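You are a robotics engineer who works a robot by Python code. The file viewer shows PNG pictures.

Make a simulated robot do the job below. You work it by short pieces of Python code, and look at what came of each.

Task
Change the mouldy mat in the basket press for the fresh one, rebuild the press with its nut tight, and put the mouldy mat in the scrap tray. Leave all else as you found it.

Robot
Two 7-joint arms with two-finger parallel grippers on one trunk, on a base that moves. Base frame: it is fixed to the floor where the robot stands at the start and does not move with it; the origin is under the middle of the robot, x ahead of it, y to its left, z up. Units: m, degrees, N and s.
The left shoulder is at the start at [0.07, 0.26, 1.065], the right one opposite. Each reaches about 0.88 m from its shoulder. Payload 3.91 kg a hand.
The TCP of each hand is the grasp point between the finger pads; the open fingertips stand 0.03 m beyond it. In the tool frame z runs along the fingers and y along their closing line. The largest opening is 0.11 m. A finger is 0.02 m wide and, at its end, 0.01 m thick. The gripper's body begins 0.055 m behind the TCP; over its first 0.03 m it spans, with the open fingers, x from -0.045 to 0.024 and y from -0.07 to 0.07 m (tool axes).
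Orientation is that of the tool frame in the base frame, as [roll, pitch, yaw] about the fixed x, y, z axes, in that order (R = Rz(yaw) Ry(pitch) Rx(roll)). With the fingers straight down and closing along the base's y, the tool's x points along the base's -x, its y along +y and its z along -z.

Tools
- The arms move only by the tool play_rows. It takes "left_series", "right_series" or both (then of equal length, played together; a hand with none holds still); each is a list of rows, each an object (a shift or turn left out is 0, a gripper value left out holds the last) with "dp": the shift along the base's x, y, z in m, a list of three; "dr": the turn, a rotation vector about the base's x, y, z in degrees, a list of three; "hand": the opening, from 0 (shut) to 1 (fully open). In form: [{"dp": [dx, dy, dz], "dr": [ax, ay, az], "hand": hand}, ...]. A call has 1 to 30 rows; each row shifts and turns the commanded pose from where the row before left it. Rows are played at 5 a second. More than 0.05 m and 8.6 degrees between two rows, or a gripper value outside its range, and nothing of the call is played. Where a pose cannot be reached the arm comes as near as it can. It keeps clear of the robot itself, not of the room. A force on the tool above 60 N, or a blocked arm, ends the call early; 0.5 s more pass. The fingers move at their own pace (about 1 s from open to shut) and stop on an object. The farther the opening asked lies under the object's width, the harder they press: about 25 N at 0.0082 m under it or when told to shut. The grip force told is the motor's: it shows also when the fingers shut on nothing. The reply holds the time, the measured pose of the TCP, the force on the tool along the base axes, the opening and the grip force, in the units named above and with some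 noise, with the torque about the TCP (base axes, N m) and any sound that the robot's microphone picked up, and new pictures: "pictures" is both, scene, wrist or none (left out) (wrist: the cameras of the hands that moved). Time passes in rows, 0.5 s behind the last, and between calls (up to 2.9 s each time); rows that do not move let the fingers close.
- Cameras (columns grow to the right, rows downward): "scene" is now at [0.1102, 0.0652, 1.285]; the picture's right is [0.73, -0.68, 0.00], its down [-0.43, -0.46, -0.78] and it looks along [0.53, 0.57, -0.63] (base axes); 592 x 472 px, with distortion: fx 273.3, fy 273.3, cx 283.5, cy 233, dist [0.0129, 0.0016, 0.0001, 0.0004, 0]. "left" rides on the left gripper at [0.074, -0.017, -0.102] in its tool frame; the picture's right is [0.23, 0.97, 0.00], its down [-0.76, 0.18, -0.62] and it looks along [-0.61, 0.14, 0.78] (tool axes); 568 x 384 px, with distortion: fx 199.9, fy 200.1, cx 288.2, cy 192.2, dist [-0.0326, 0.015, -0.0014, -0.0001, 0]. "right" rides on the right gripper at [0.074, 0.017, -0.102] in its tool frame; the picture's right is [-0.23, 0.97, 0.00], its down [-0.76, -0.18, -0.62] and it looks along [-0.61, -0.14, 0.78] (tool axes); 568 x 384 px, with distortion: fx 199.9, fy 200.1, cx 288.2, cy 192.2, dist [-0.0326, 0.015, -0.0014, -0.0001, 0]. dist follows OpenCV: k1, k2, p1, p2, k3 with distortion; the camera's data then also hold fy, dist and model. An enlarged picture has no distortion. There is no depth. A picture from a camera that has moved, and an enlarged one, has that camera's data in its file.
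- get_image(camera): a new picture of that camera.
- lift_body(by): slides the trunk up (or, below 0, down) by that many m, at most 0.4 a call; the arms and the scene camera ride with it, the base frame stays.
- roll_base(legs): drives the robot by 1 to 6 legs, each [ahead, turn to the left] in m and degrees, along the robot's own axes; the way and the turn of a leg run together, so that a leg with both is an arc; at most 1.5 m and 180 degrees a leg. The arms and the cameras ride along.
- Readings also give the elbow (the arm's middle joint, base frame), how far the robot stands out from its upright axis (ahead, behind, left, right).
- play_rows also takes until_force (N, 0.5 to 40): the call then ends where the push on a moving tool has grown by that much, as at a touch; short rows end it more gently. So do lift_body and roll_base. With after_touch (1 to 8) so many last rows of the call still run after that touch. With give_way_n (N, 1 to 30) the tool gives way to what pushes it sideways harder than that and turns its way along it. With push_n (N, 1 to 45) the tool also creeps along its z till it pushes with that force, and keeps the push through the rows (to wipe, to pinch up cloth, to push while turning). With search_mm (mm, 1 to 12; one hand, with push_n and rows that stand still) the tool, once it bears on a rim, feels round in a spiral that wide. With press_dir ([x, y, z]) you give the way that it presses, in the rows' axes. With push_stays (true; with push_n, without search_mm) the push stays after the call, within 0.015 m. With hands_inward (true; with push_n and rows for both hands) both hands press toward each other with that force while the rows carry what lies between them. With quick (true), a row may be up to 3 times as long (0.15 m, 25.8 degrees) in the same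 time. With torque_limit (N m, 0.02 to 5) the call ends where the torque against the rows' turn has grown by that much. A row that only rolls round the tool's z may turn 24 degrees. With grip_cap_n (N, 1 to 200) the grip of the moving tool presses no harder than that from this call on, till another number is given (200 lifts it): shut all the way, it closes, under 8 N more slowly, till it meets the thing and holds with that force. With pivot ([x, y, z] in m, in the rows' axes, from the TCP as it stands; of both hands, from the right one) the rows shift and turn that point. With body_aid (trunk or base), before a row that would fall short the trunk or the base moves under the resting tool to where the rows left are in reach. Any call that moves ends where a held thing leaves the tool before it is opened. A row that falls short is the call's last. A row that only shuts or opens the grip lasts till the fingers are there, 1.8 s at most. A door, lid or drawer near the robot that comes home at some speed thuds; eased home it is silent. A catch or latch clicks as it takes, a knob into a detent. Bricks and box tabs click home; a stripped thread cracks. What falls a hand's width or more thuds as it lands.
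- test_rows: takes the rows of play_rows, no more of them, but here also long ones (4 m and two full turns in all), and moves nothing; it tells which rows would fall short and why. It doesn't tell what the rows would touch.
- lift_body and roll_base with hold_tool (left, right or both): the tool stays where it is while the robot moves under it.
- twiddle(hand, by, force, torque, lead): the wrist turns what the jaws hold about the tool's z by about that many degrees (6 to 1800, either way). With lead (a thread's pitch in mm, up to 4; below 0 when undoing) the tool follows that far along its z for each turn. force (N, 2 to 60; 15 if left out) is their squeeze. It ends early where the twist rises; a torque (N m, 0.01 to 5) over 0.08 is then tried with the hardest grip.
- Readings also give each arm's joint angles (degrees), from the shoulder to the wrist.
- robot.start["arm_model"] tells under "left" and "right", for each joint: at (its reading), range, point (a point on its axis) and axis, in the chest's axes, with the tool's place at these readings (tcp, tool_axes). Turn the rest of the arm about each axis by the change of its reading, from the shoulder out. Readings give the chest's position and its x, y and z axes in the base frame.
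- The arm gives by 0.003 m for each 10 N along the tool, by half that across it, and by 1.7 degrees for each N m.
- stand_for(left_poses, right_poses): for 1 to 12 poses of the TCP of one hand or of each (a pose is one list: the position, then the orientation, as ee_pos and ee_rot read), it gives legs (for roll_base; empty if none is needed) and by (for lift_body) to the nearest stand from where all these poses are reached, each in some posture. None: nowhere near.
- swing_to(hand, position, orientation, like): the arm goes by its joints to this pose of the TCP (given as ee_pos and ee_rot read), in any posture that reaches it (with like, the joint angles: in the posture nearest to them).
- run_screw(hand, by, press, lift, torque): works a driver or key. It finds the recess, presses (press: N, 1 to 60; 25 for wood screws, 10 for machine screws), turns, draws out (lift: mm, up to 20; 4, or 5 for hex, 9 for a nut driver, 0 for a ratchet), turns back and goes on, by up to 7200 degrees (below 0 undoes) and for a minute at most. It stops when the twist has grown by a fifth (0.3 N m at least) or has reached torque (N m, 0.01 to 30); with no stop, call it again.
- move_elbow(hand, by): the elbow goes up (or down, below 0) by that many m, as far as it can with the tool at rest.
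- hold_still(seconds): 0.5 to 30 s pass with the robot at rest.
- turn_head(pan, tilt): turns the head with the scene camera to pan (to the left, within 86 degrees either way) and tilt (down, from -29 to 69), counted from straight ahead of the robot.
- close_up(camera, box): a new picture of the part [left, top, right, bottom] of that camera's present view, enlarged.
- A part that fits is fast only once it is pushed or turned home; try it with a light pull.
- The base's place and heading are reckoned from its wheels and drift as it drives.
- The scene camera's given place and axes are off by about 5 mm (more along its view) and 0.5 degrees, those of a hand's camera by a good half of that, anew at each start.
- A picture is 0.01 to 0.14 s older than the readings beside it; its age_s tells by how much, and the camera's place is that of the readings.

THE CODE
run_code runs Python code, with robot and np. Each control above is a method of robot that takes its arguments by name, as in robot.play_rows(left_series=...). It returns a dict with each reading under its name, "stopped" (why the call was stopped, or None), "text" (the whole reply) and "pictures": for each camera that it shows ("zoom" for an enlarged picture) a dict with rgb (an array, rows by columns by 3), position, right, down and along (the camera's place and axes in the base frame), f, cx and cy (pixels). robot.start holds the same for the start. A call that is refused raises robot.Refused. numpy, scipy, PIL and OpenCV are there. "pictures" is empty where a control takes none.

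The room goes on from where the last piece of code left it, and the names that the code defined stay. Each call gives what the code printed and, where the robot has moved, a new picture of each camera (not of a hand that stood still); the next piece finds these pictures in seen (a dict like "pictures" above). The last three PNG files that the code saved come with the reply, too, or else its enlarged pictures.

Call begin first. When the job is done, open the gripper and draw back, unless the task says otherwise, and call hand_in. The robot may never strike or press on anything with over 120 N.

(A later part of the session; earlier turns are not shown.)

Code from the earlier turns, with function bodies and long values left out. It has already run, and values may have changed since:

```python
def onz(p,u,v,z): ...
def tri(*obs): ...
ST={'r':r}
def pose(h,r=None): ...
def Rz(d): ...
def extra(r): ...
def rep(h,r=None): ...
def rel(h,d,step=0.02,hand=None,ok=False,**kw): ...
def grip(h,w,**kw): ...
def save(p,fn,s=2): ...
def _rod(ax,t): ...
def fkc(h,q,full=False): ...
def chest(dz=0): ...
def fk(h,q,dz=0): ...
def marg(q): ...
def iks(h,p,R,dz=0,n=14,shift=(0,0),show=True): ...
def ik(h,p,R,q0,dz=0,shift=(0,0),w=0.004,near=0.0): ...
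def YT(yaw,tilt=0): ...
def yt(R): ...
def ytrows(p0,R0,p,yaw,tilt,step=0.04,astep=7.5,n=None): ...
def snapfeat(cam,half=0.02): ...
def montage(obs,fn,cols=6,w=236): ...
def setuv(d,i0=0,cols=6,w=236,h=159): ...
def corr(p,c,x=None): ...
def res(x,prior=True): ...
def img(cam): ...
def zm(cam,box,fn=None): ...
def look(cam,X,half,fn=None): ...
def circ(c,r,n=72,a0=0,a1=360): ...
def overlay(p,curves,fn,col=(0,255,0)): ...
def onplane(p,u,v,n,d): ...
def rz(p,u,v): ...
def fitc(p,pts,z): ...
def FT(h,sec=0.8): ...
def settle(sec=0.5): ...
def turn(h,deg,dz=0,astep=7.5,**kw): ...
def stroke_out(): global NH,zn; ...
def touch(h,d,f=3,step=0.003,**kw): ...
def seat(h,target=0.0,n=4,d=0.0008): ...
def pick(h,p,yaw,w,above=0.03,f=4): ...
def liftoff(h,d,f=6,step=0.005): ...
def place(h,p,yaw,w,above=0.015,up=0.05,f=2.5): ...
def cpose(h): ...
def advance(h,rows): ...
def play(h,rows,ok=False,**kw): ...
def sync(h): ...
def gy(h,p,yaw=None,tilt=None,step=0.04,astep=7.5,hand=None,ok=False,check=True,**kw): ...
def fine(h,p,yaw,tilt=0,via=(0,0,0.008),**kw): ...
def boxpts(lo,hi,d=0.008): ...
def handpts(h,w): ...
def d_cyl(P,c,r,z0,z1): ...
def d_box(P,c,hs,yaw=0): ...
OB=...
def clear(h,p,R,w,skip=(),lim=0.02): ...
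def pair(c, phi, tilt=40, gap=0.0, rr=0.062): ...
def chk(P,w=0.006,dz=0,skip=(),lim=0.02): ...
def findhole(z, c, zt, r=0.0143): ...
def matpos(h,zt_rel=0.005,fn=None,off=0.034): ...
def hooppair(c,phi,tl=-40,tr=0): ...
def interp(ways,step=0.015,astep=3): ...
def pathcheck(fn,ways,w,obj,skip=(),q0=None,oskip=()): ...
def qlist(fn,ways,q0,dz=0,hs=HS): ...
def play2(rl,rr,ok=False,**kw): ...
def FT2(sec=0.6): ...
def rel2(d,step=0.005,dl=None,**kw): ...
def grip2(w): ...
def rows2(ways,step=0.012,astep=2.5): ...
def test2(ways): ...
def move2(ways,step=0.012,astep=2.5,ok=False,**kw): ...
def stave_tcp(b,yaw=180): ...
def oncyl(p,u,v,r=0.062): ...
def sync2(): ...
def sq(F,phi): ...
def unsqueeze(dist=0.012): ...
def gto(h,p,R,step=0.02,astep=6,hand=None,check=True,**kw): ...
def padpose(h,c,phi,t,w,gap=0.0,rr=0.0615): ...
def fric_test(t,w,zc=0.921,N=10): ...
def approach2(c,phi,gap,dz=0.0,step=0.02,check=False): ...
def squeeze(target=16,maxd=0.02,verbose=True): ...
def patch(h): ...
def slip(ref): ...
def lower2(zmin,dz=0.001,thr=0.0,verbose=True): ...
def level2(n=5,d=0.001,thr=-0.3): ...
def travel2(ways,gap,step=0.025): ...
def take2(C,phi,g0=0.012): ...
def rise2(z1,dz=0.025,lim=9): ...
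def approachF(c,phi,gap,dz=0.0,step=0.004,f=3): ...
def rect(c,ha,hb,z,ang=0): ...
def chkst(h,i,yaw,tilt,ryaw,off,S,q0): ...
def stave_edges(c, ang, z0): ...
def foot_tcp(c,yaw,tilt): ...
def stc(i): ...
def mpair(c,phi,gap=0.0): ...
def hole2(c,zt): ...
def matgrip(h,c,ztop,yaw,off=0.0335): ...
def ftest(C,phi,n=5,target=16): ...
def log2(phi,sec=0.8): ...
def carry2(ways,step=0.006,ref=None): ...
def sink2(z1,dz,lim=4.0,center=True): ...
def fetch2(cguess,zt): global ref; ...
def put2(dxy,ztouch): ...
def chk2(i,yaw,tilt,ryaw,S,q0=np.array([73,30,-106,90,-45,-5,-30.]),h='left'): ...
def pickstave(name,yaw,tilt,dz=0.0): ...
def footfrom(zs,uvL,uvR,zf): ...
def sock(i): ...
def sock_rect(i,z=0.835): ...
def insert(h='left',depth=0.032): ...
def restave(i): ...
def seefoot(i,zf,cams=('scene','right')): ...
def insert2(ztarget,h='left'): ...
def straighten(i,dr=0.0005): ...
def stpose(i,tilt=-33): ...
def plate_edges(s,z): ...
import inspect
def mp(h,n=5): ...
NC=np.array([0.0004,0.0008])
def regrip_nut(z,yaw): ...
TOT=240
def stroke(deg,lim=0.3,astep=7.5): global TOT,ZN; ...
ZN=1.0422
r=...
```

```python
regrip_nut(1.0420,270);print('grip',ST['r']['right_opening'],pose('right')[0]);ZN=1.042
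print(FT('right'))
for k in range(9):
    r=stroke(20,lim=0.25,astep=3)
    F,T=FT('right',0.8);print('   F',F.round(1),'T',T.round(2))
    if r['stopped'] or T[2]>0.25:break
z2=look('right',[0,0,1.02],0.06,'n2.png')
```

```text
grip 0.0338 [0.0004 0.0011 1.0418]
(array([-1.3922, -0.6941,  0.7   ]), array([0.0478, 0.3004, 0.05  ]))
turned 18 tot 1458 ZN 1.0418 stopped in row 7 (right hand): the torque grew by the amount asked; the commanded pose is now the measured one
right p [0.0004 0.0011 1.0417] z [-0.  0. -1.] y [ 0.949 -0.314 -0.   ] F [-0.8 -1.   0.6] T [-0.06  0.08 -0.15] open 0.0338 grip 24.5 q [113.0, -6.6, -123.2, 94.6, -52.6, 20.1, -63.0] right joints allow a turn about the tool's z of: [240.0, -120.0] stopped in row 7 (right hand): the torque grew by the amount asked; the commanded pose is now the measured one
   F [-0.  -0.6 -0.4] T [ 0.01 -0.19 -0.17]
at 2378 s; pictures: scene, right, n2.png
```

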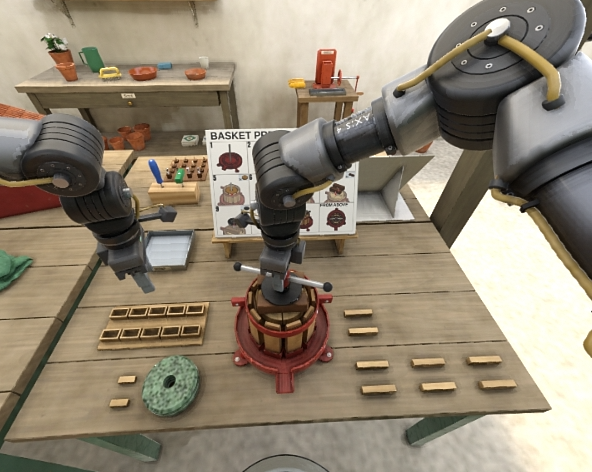

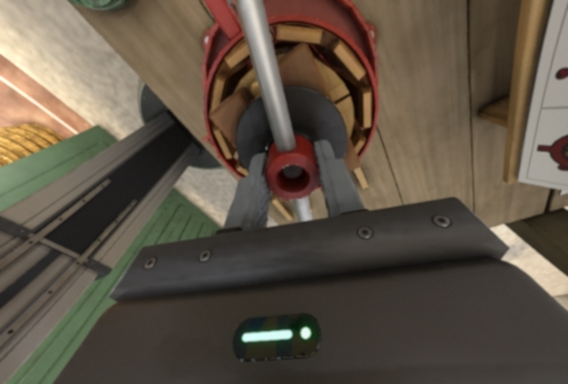

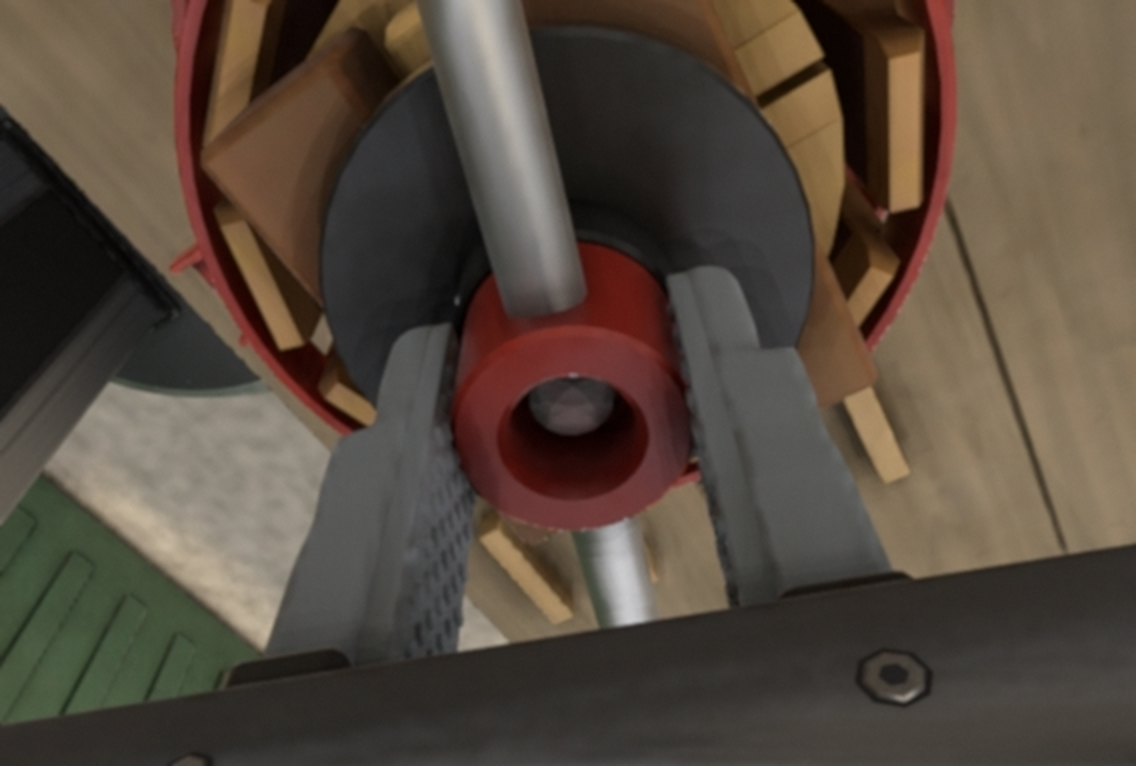

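```python
def handle_ang():
    # handle direction from the scene camera: dark balls
    p=look('scene',[0,0,1.026],0.11)
    return p
for k in range(8):
    r=turn('right',-1.0,0,astep=0.5,torque_limit=0.8,ok=True)
    F,T=FT('right',0.8);print(k,'yaw',yt(pose('right')[1])[0],'q7',ST['r']['right_joint angles'][6],'open',ST['r']['right_opening'],'F',F.round(1),'T',T.round(2),r['stopped'],[x for x in extra(r) if 'joints allow' not in x])
    if r['stopped'] or T[2]>0.7:break
z2=look('right',[0,0,1.02],0.06,'n2.png')
```

```text
0 yaw 251.5 q7 -62.9 open 0.0338 F [ 0.3 -0.1  0.7] T [-0.22  0.17  0.28] None []
1 yaw 250.59999999999997 q7 -62.0 open 0.0338 F [ 0.5 -0.7  0.4] T [0.06 0.12 0.12] None []
2 yaw 249.59999999999997 q7 -61.1 open 0.0338 F [-0.9 -0.1 -0.4] T [0.07 0.14 0.19] None []
3 yaw 248.5 q7 -60.2 open 0.0338 F [-1.6 -0.5  0.7] T [0.13 0.19 0.35] None []
4 yaw 247.5 q7 -59.2 open 0.0338 F [-1.5 -1.  -0.3] T [-0.05 -0.24  0.05] None []
5 yaw 246.59982546698618 q7 -58.3 open 0.0338 F [-1.  -0.3  0.1] T [-0.03 -0.06  0.29] None []
6 yaw 245.79965093450403 q7 -57.6 open 0.0338 F [-1.6 -1.2 -0.1] T [0.07 0.38 0.25] None []
7 yaw 244.8001745330138 q7 -56.7 open 0.0338 F [-0.5 -0.6 -0.1] T [-0.27 -0.06  0.31] None []
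at 2389 s; pictures: scene, right, n2.png
```

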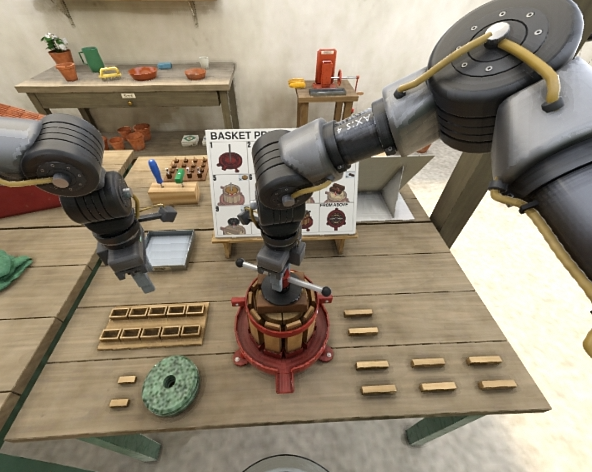

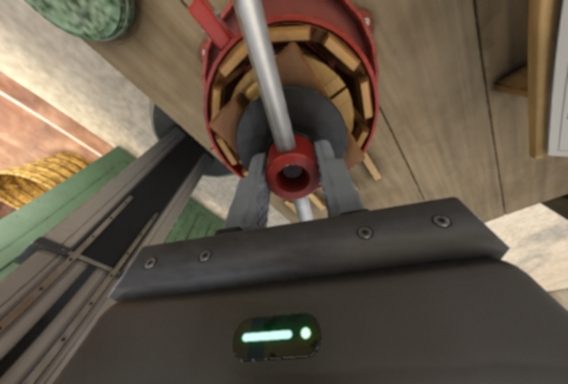

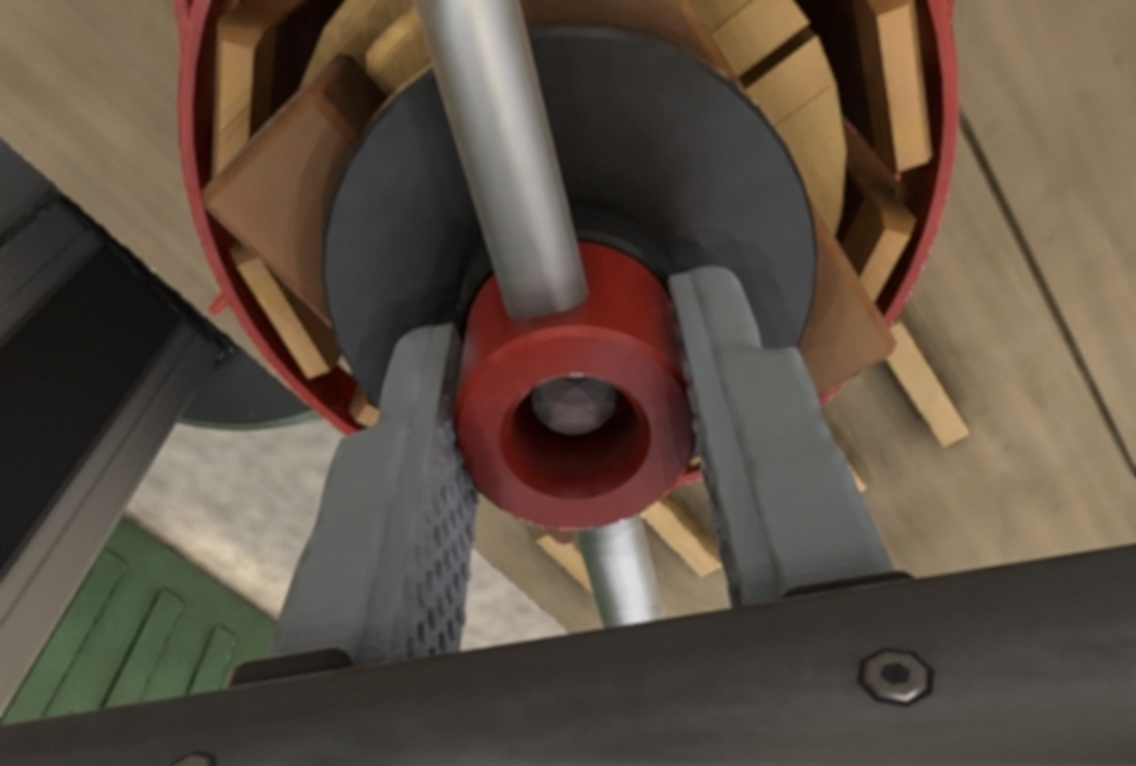

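```python
def barpos():
    # column of the handle bar in the right hand camera, at fixed rows
    p=img('right');im=p['rgb'].astype(float)
    g=im.mean(2);sat=im.max(2)-im.min(2)
    out=[]
    for row in(20,60):
        m=(g[row,200:330]>110)&(sat[row,200:330]<30)
        idx=np.nonzero(m)[0]
        out.append(round(200+idx.mean(),1) if len(idx) else None)
    return out
print(barpos())
for k in range(10):
    r=turn('right',-3.0,0,astep=1,torque_limit=0.8,ok=True)
    F,T=FT('right',0.8);print(k,'yaw %.1f'%yt(pose('right')[1])[0],'open',ST['r']['right_opening'],'F',F.round(1),'T',T.round(2),barpos(),r['stopped'],[x for x in extra(r) if 'joints allow' not in x])
    if r['stopped'] or T[2]>0.8:break
z2=look('right',[0,0,1.02],0.06,'n2.png')
```

```text
[np.float64(252.5), np.float64(263.0)]
0 yaw 241.5 open 0.0344 F [-1.  -0.3 -0.1] T [-0.16 -0.23  0.17] [np.float64(251.5), np.float64(262.5)] None []
1 yaw 238.9 open 0.0344 F [-0.7 -2.5 -0.3] T [0.15 0.15 0.32] [np.float64(249.6), np.float64(262.5)] None []
2 yaw 235.9 open 0.0345 F [-1.4  0.8  0.9] T [-0.39 -0.35  0.21] [np.float64(250.5), np.float64(261.0)] None []
3 yaw 232.6 open 0.0343 F [-0.3 -1.4  1.6] T [0.22 0.23 0.52] [np.float64(248.0), np.float64(260.5)] None []
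4 yaw 230.0 open 0.0348 F [ 0.2 -0.8  3.1] T [-0.09 -0.    0.47] [np.float64(241.5), np.float64(254.5)] None []
5 yaw 226.6 open 0.0351 F [ 2.9 -1.1  0.2] T [0.2  0.06 0.2 ] [np.float64(231.0), np.float64(248.0)] None []
6 yaw 223.5 open 0.0352 F [ 3.8 -1.8  0.9] T [0.29 0.06 0.34] [np.float64(221.0), np.float64(240.5)] None []
7 yaw 220.4 open 0.0355 F [ 2.4 -1.6  0.8] T [0.22 0.01 0.32] [np.float64(211.0), np.float64(232.0)] None []
8 yaw 217.5 open 0.0356 F [-0.1 -1.2  0.9] T [0.3  0.02 0.18] [np.float64(204.5), np.float64(223.0)] None []
9 yaw 214.0 open 0.0356 F [ 0.9  0.8 -0.9] T [-0.37 -0.23  0.16] [np.float64(200.0), np.float64(212.5)] None []
at 2408 s; pictures: scene, right, n2.png
```

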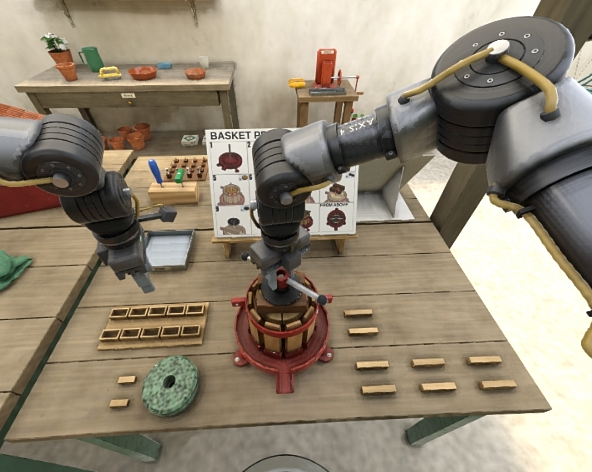

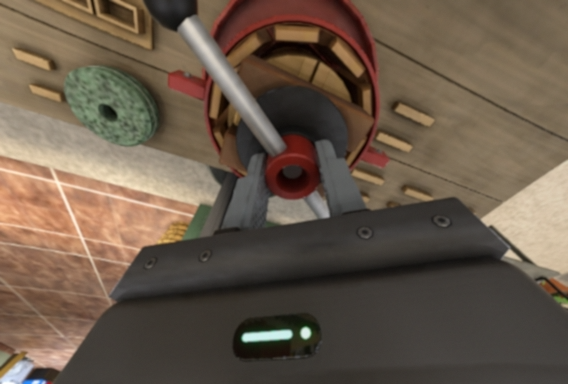

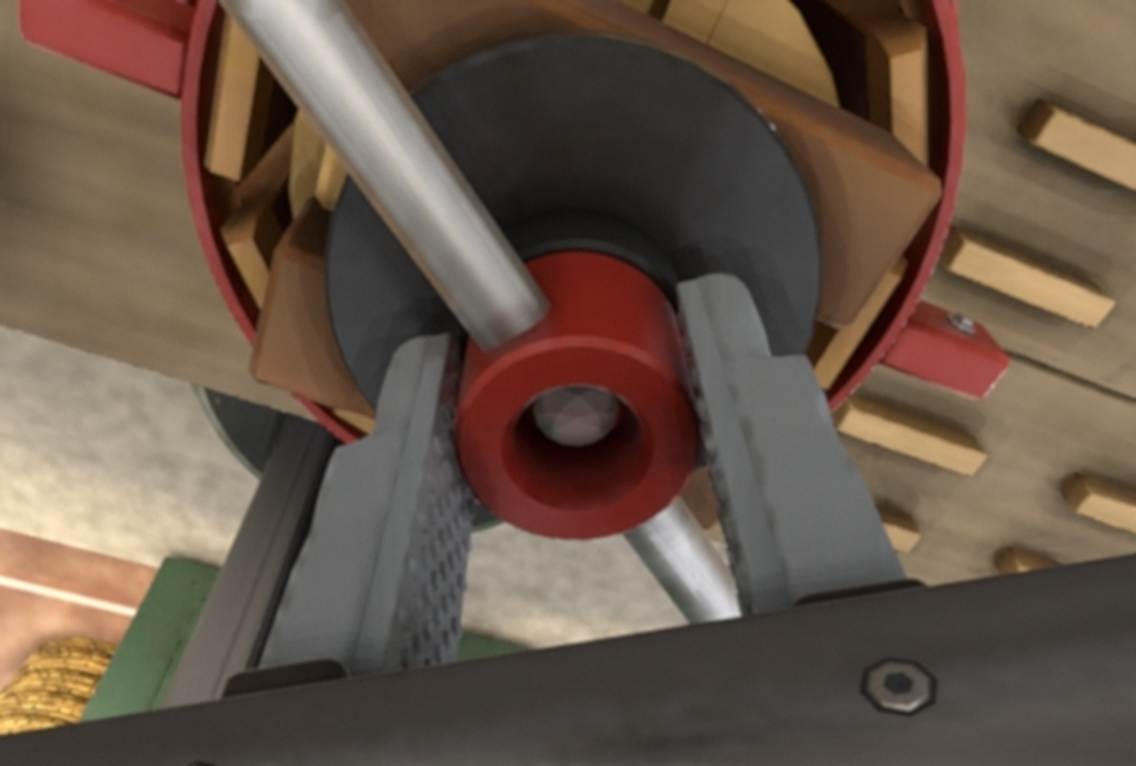

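```python
grip('right',0.06);settle();sync('right')
gy('right',[NC[0],NC[1],1.045],214,0,check=False)
grip('right',0.11);rep('right')
gy('right',[NC[0],NC[1],1.045],172,0,astep=4,torque_limit=0.2,ok=True);rep('right')
z2=look('right',[0,0,1.02],0.09,'n2.png')
z3=look('scene',[0,0,1.0],0.11,'n3.png')
```

```text
right p [0.0006 0.0003 1.0443] z [-0.001 -0.001 -1.   ] y [ 0.559 -0.829 -0.   ] F [-0.6  0.8 -0.9] T [0.   0.   0.01] open 0.1096 grip 0.2 q [109.8, -4.7, -117.0, 93.6, -60.3, 18.0, -28.3] right joints allow a turn about the tool's z of: [200.0, -160.0]
right p [ 0.0003 -0.      1.0461] z [ 0.002 -0.    -1.   ] y [-0.136 -0.991  0.   ] F [-0.3  0.4  0. ] T [-0.04  0.01 -0.02] open 0.1096 grip 0.1 q [106.4, -3.3, -111.9, 92.7, -66.6, 15.1, 11.4] right joints allow a turn about the tool's z of: [160.0, -200.0]
at 2414 s; pictures: scene, right, n2.png, n3.png
```

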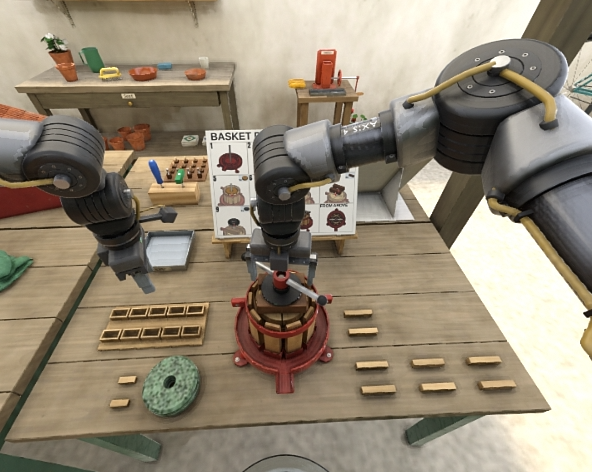

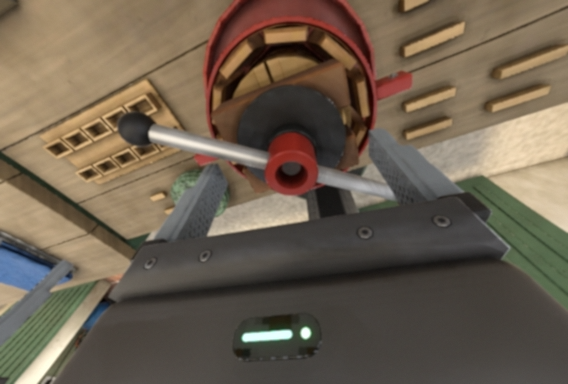

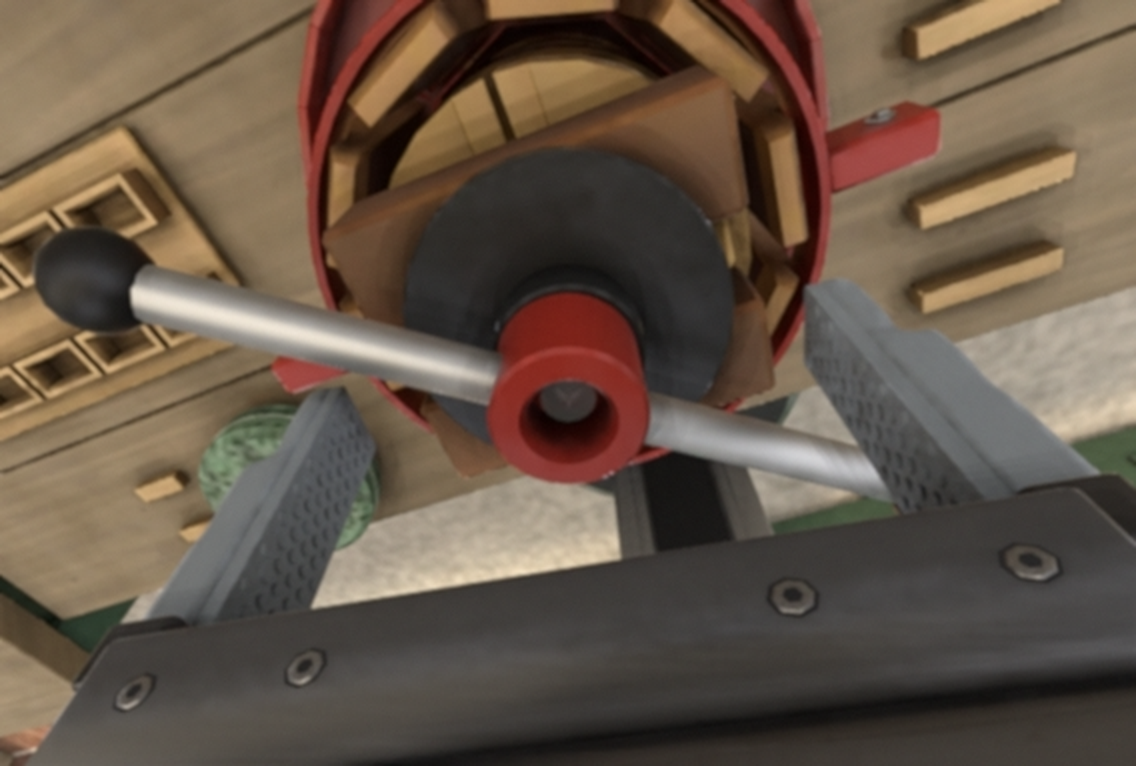

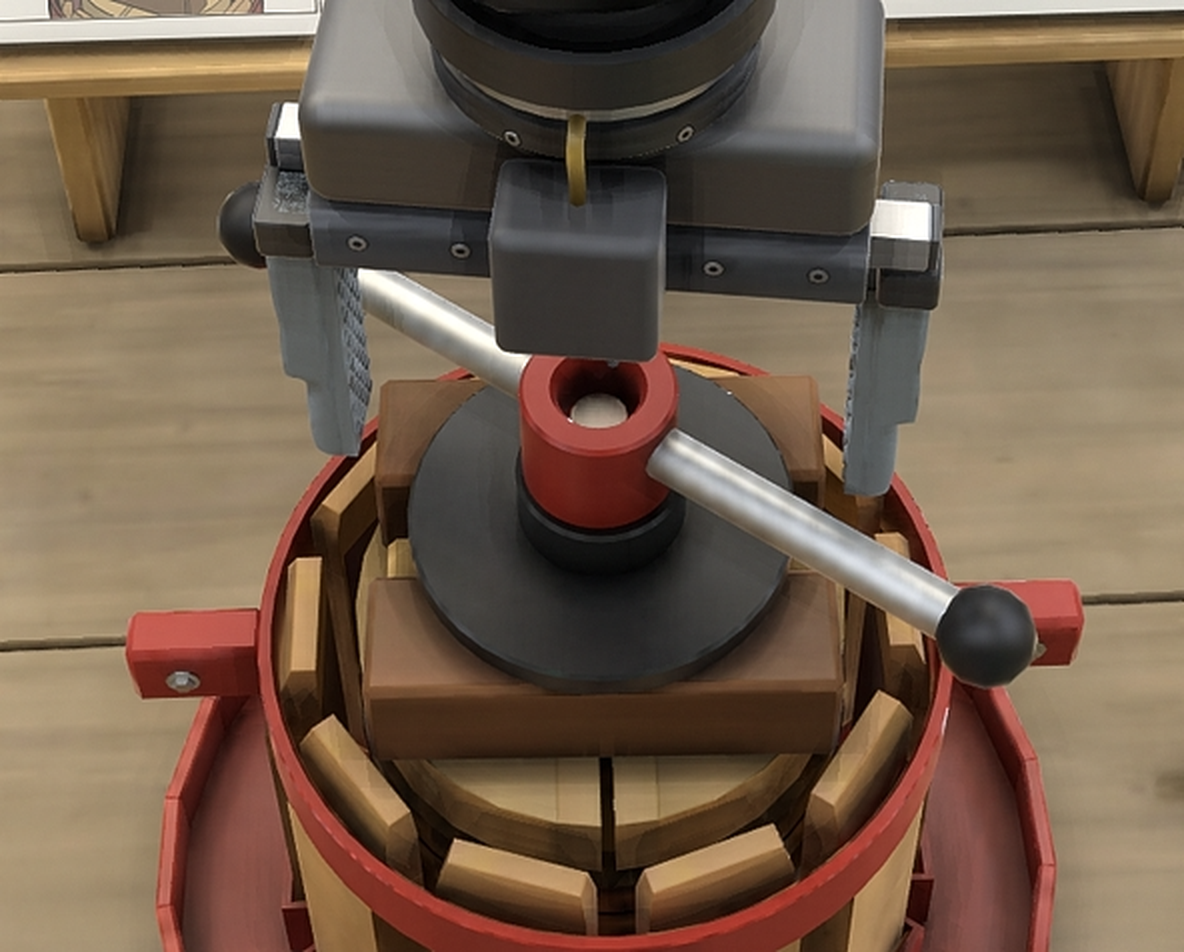

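```python
rel('right',[0,0,-0.001])
for k in range(24):
    r=turn('right',-2.0,0,astep=0.7,torque_limit=1.1,ok=True)
    F,T=FT('right',0.6);print(k,'yaw %.1f'%yt(pose('right')[1])[0],'open',ST['r']['right_opening'],'F',F.round(1),'T',T.round(2),r['stopped'],[x for x in extra(r) if 'joints allow' not in x])
    if r['stopped'] or T[2]>0.85 or np.abs(F).max()>15:break
z3=look('scene',[0,0,1.0],0.11,'n3.png')
```

```text
0 yaw 170.3 open 0.1096 F [ 0.3 -0.2 -0.4] T [ 0.02 -0.02  0.03] None []
1 yaw 168.1 open 0.1096 F [ 0.7  0.5 -0.9] T [-0.01  0.    0.  ] None []
2 yaw 165.8 open 0.1096 F [-0.2  0.8 -0.7] T [ 0.    0.   -0.01] None []
3 yaw 164.3 open 0.1096 F [-0.5 -0.3 -0.6] T [-0.01 -0.03  0.03] None []
4 yaw 162.2 open 0.1096 F [ 0.8 -0.1 -0.1] T [-0.03  0.    0.  ] None []
5 yaw 159.9 open 0.1096 F [-1.5 -0.3  0.5] T [ 0.02  0.   -0.04] None []
6 yaw 158.9 open 0.1096 F [-0.6 -0.2  1.1] T [ 0.04 -0.    0.45] None []
7 yaw 157.0 open 0.1096 F [-3.5 -0.1  0.3] T [0.06 0.04 0.61] None []
8 yaw 155.3 open 0.1097 F [-3.   0.2  0.2] T [0.01 0.05 0.66] None []
9 yaw 153.4 open 0.1097 F [-2.7  1.7  0.4] T [-0.02  0.08  0.72] None []
10 yaw 151.4 open 0.1101 F [-0.8  3.  -2.7] T [0.01 0.03 0.66] None []
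11 yaw 149.1 open 0.1101 F [-0.1  2.6 -0.3] T [ 0.05 -0.01  0.73] None []
12 yaw 147.3 open 0.1101 F [-2.3 -0.9  0.2] T [ 0.05 -0.03  0.79] None []
13 yaw 145.3 open 0.1101 F [-2.6 -0.7  0. ] T [0.04 0.03 0.84] None []
14 yaw 143.6 open 0.1101 F [-0.8  0.5 -2.5] T [ 0.09 -0.06  0.81] None []
15 yaw 141.7 open 0.1101 F [-0.8  1.7 -0.1] T [ 0.04 -0.01  0.92] None []
at 2438 s; pictures: scene, right, n3.png
```

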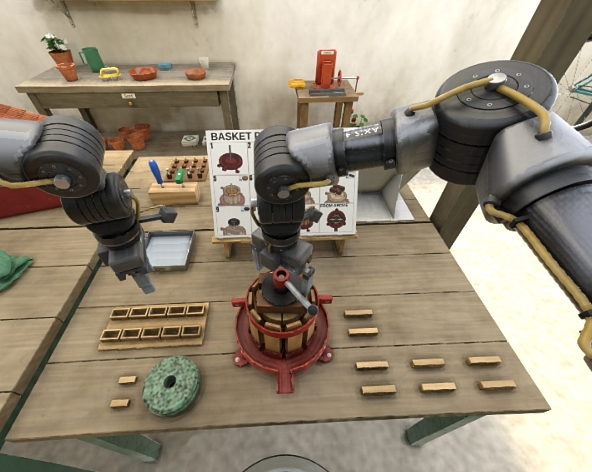

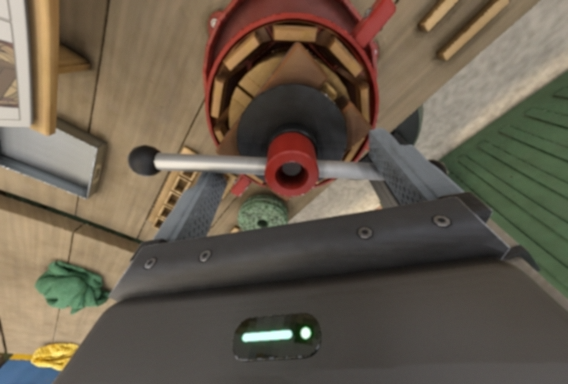

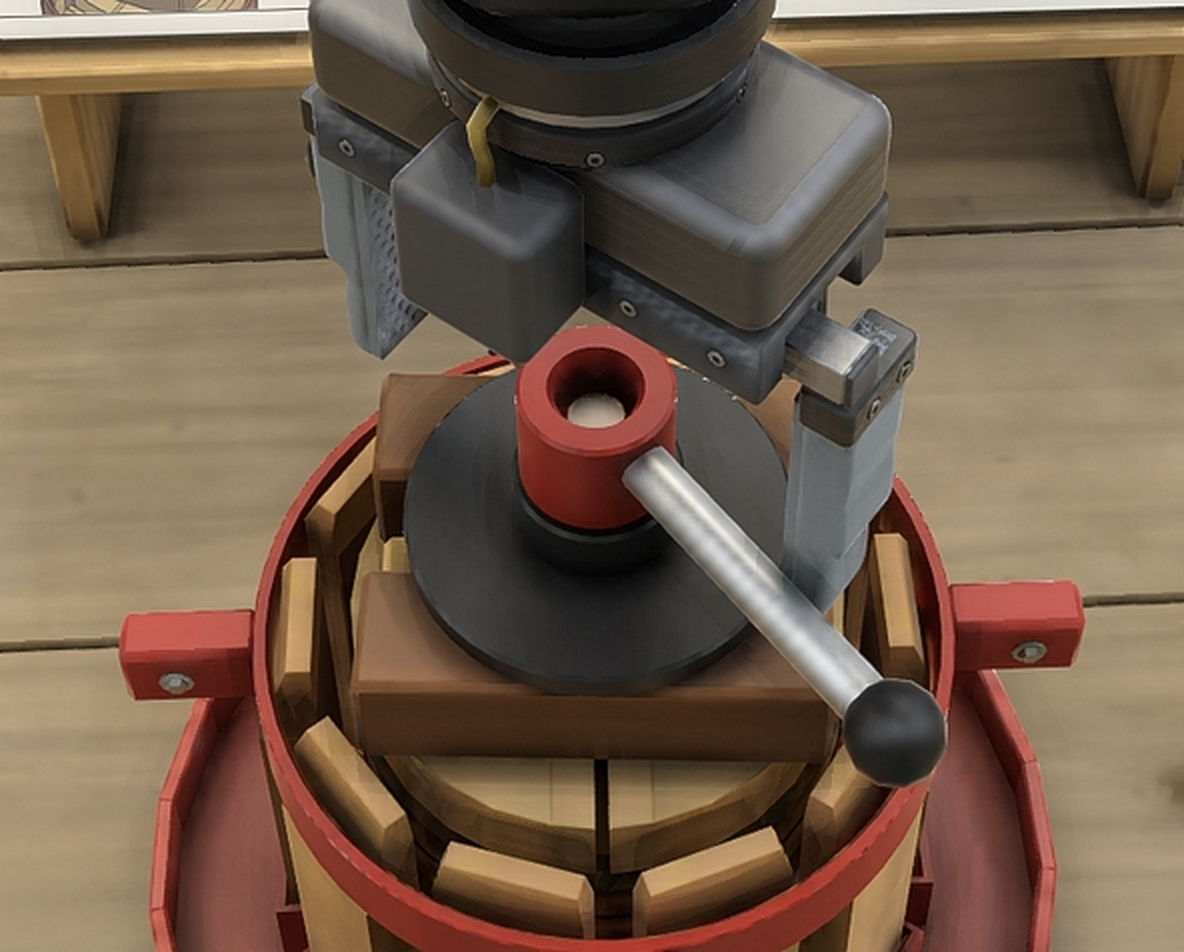

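```python
r=turn('right',14,0,astep=2);rep('right')
rel('right',[0,0,0.07],step=0.015);settle();sync('right');rep('right')
gy('right',[-0.05,-0.22,1.12],200,0);rep('right')
z3=look('scene',[0,0,0.92],0.15,'n3.png')
z2=look('scene',[0.27,-0.02,1.02],0.24,'n2.png')
```

```text
right p [0.001  0.0001 1.0448] z [-0.002 -0.003 -1.   ] y [-0.44  -0.898  0.003] F [ 1.4  0.5 -0.3] T [-0.03 -0.01  0.02] open 0.1098 grip 0.1 q [105.3, -2.8, -109.9, 92.1, -68.9, 14.7, 28.5] right joints allow a turn about the tool's z of: [140.0, -220.0]
right p [0.0012 0.0004 1.1143] z [-0.001 -0.002 -1.   ] y [-0.442 -0.897  0.002] F [ 1.3 -0.9  0.5] T [ 0.   -0.02 -0.01] open 0.1098 grip 0.0 q [114.3, -2.5, -109.0, 93.0, -68.8, 23.4, 29.3]
right p [-0.0497 -0.2176  1.1211] z [ 0.002  0.004 -1.   ] y [ 0.345 -0.938 -0.003] F [-0.1  0.3  0.2] T [-0.   -0.01  0.02] open 0.1098 grip 0.0 q [121.7, 30.0, -117.2, 123.7, -66.2, 16.8, -22.0] right joints allow a turn about the tool's z of: [190.0, -150.0]
at 2443 s; pictures: scene, right, n3.png, n2.png
```

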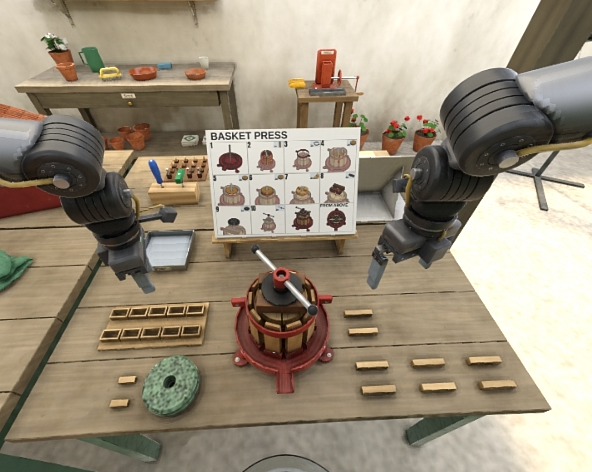

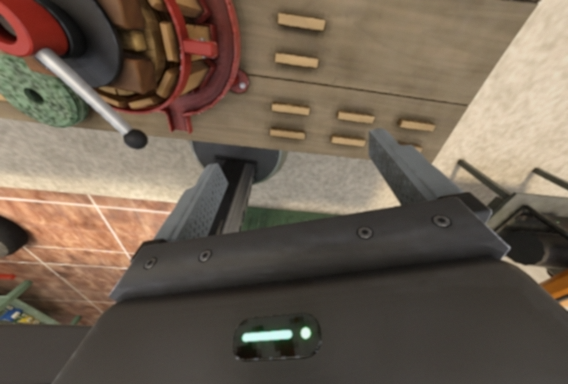

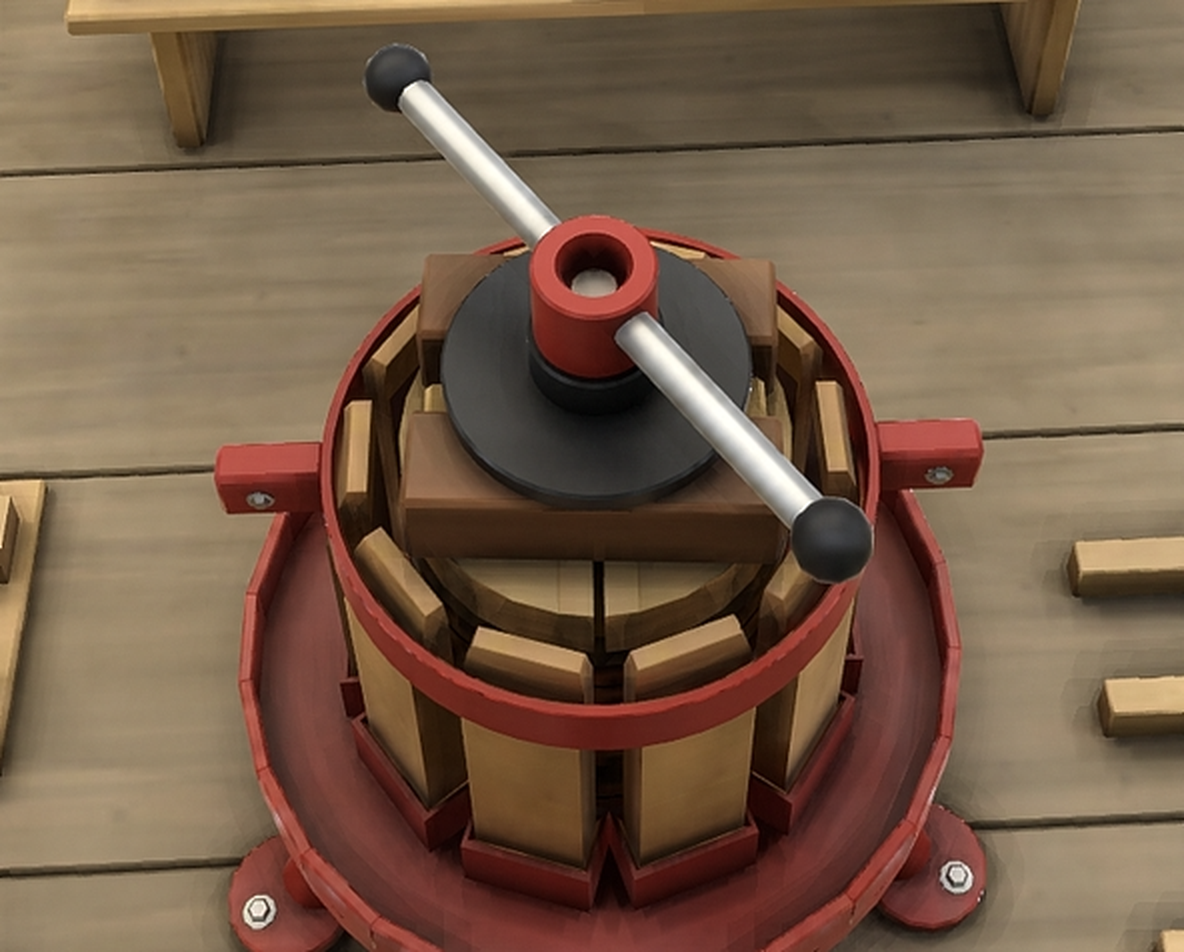

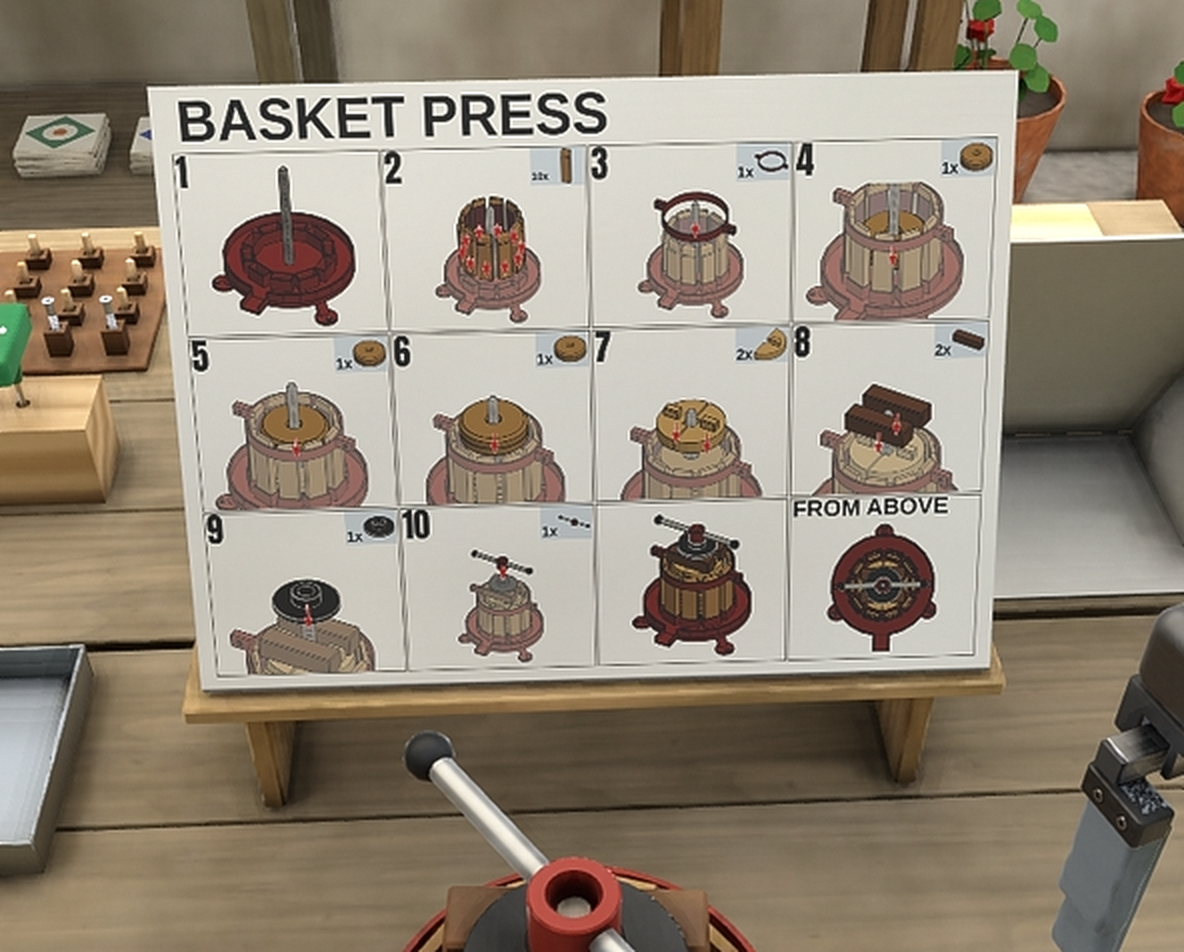

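```python
print(chest(0)[0], ST['r']['left_joint angles'])
print([k for k in OB])
z=look('scene',[0.325,0.40,0.77],0.15);overlay(z,[rect([0.325,0.40,0.79],0.09,0.09) if False else circ([0.325,0.40,0.762],0.066)],'t1.png')
z=look('scene',[-0.129,0.268,0.811],0.09);c,s=findhole(z,np.array([-0.129,0.268,0.811]),0.811);print(c,s);overlay(z,[circ(c,0.0143),circ(c,0.066)],'t2.png')
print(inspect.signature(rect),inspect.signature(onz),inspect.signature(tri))
for yaw in (160,190):
    x=YT(yaw)[:,0]
    print('yaw',yaw,'pick');iks('left',np.array([-0.129,0.268,0.806])-0.0335*x,YT(yaw),n=6)
    for sh in (0,0.05,0.1):
        for dz in (0,-0.08):
            print(' tray shift',sh,'dz',dz);iks('left',np.array([0.325,0.40,0.795])-0.0335*x,YT(yaw),dz=dz,shift=(sh,0),n=5)
print(ST['r']['text'])
```

```text
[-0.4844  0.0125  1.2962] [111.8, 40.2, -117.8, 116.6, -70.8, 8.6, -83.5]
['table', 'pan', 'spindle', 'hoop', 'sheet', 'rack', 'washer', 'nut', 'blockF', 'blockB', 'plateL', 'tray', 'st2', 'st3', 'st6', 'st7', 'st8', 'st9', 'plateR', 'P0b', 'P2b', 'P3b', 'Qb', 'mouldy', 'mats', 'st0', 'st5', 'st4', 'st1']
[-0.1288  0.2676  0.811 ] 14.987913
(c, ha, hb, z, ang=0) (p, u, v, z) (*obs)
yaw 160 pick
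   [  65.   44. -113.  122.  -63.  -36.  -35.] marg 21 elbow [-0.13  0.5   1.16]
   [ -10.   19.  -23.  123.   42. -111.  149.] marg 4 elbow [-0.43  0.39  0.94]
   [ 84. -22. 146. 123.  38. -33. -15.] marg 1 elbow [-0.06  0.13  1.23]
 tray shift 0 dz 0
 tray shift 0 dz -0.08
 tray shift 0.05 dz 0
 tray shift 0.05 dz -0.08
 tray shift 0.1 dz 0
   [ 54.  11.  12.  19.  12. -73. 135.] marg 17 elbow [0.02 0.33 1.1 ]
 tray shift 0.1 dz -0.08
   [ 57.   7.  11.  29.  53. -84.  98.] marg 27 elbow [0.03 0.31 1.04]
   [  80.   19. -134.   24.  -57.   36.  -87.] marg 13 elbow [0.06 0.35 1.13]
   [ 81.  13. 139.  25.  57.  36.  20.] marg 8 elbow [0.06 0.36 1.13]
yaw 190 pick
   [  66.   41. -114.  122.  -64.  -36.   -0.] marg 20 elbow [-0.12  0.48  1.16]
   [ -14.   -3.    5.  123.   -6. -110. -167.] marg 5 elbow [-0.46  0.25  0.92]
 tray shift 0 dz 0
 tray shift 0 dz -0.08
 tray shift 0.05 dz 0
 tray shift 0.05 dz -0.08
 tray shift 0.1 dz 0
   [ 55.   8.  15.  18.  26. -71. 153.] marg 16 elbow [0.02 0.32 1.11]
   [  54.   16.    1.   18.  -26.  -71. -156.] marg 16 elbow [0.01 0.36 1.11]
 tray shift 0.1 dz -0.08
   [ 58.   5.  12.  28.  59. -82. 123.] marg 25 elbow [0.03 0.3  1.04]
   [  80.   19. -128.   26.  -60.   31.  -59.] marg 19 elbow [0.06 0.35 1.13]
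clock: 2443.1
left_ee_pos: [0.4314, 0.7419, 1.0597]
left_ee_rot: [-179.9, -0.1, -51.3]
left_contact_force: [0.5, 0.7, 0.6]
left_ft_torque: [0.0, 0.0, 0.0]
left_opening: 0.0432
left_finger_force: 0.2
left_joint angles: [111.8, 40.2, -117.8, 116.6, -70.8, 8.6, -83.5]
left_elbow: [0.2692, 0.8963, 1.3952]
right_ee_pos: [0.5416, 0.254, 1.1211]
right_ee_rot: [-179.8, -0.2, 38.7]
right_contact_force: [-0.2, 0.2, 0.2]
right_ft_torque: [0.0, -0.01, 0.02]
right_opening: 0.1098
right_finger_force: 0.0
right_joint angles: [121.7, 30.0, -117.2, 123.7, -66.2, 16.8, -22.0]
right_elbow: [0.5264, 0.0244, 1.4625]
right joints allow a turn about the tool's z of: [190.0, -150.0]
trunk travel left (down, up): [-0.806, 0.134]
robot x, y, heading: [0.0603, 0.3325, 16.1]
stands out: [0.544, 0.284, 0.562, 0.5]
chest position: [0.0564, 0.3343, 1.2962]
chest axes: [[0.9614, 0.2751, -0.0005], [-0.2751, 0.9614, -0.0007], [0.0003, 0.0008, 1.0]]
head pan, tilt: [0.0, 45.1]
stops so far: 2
at 2443 s; pictures: t1.png, t2.png
```

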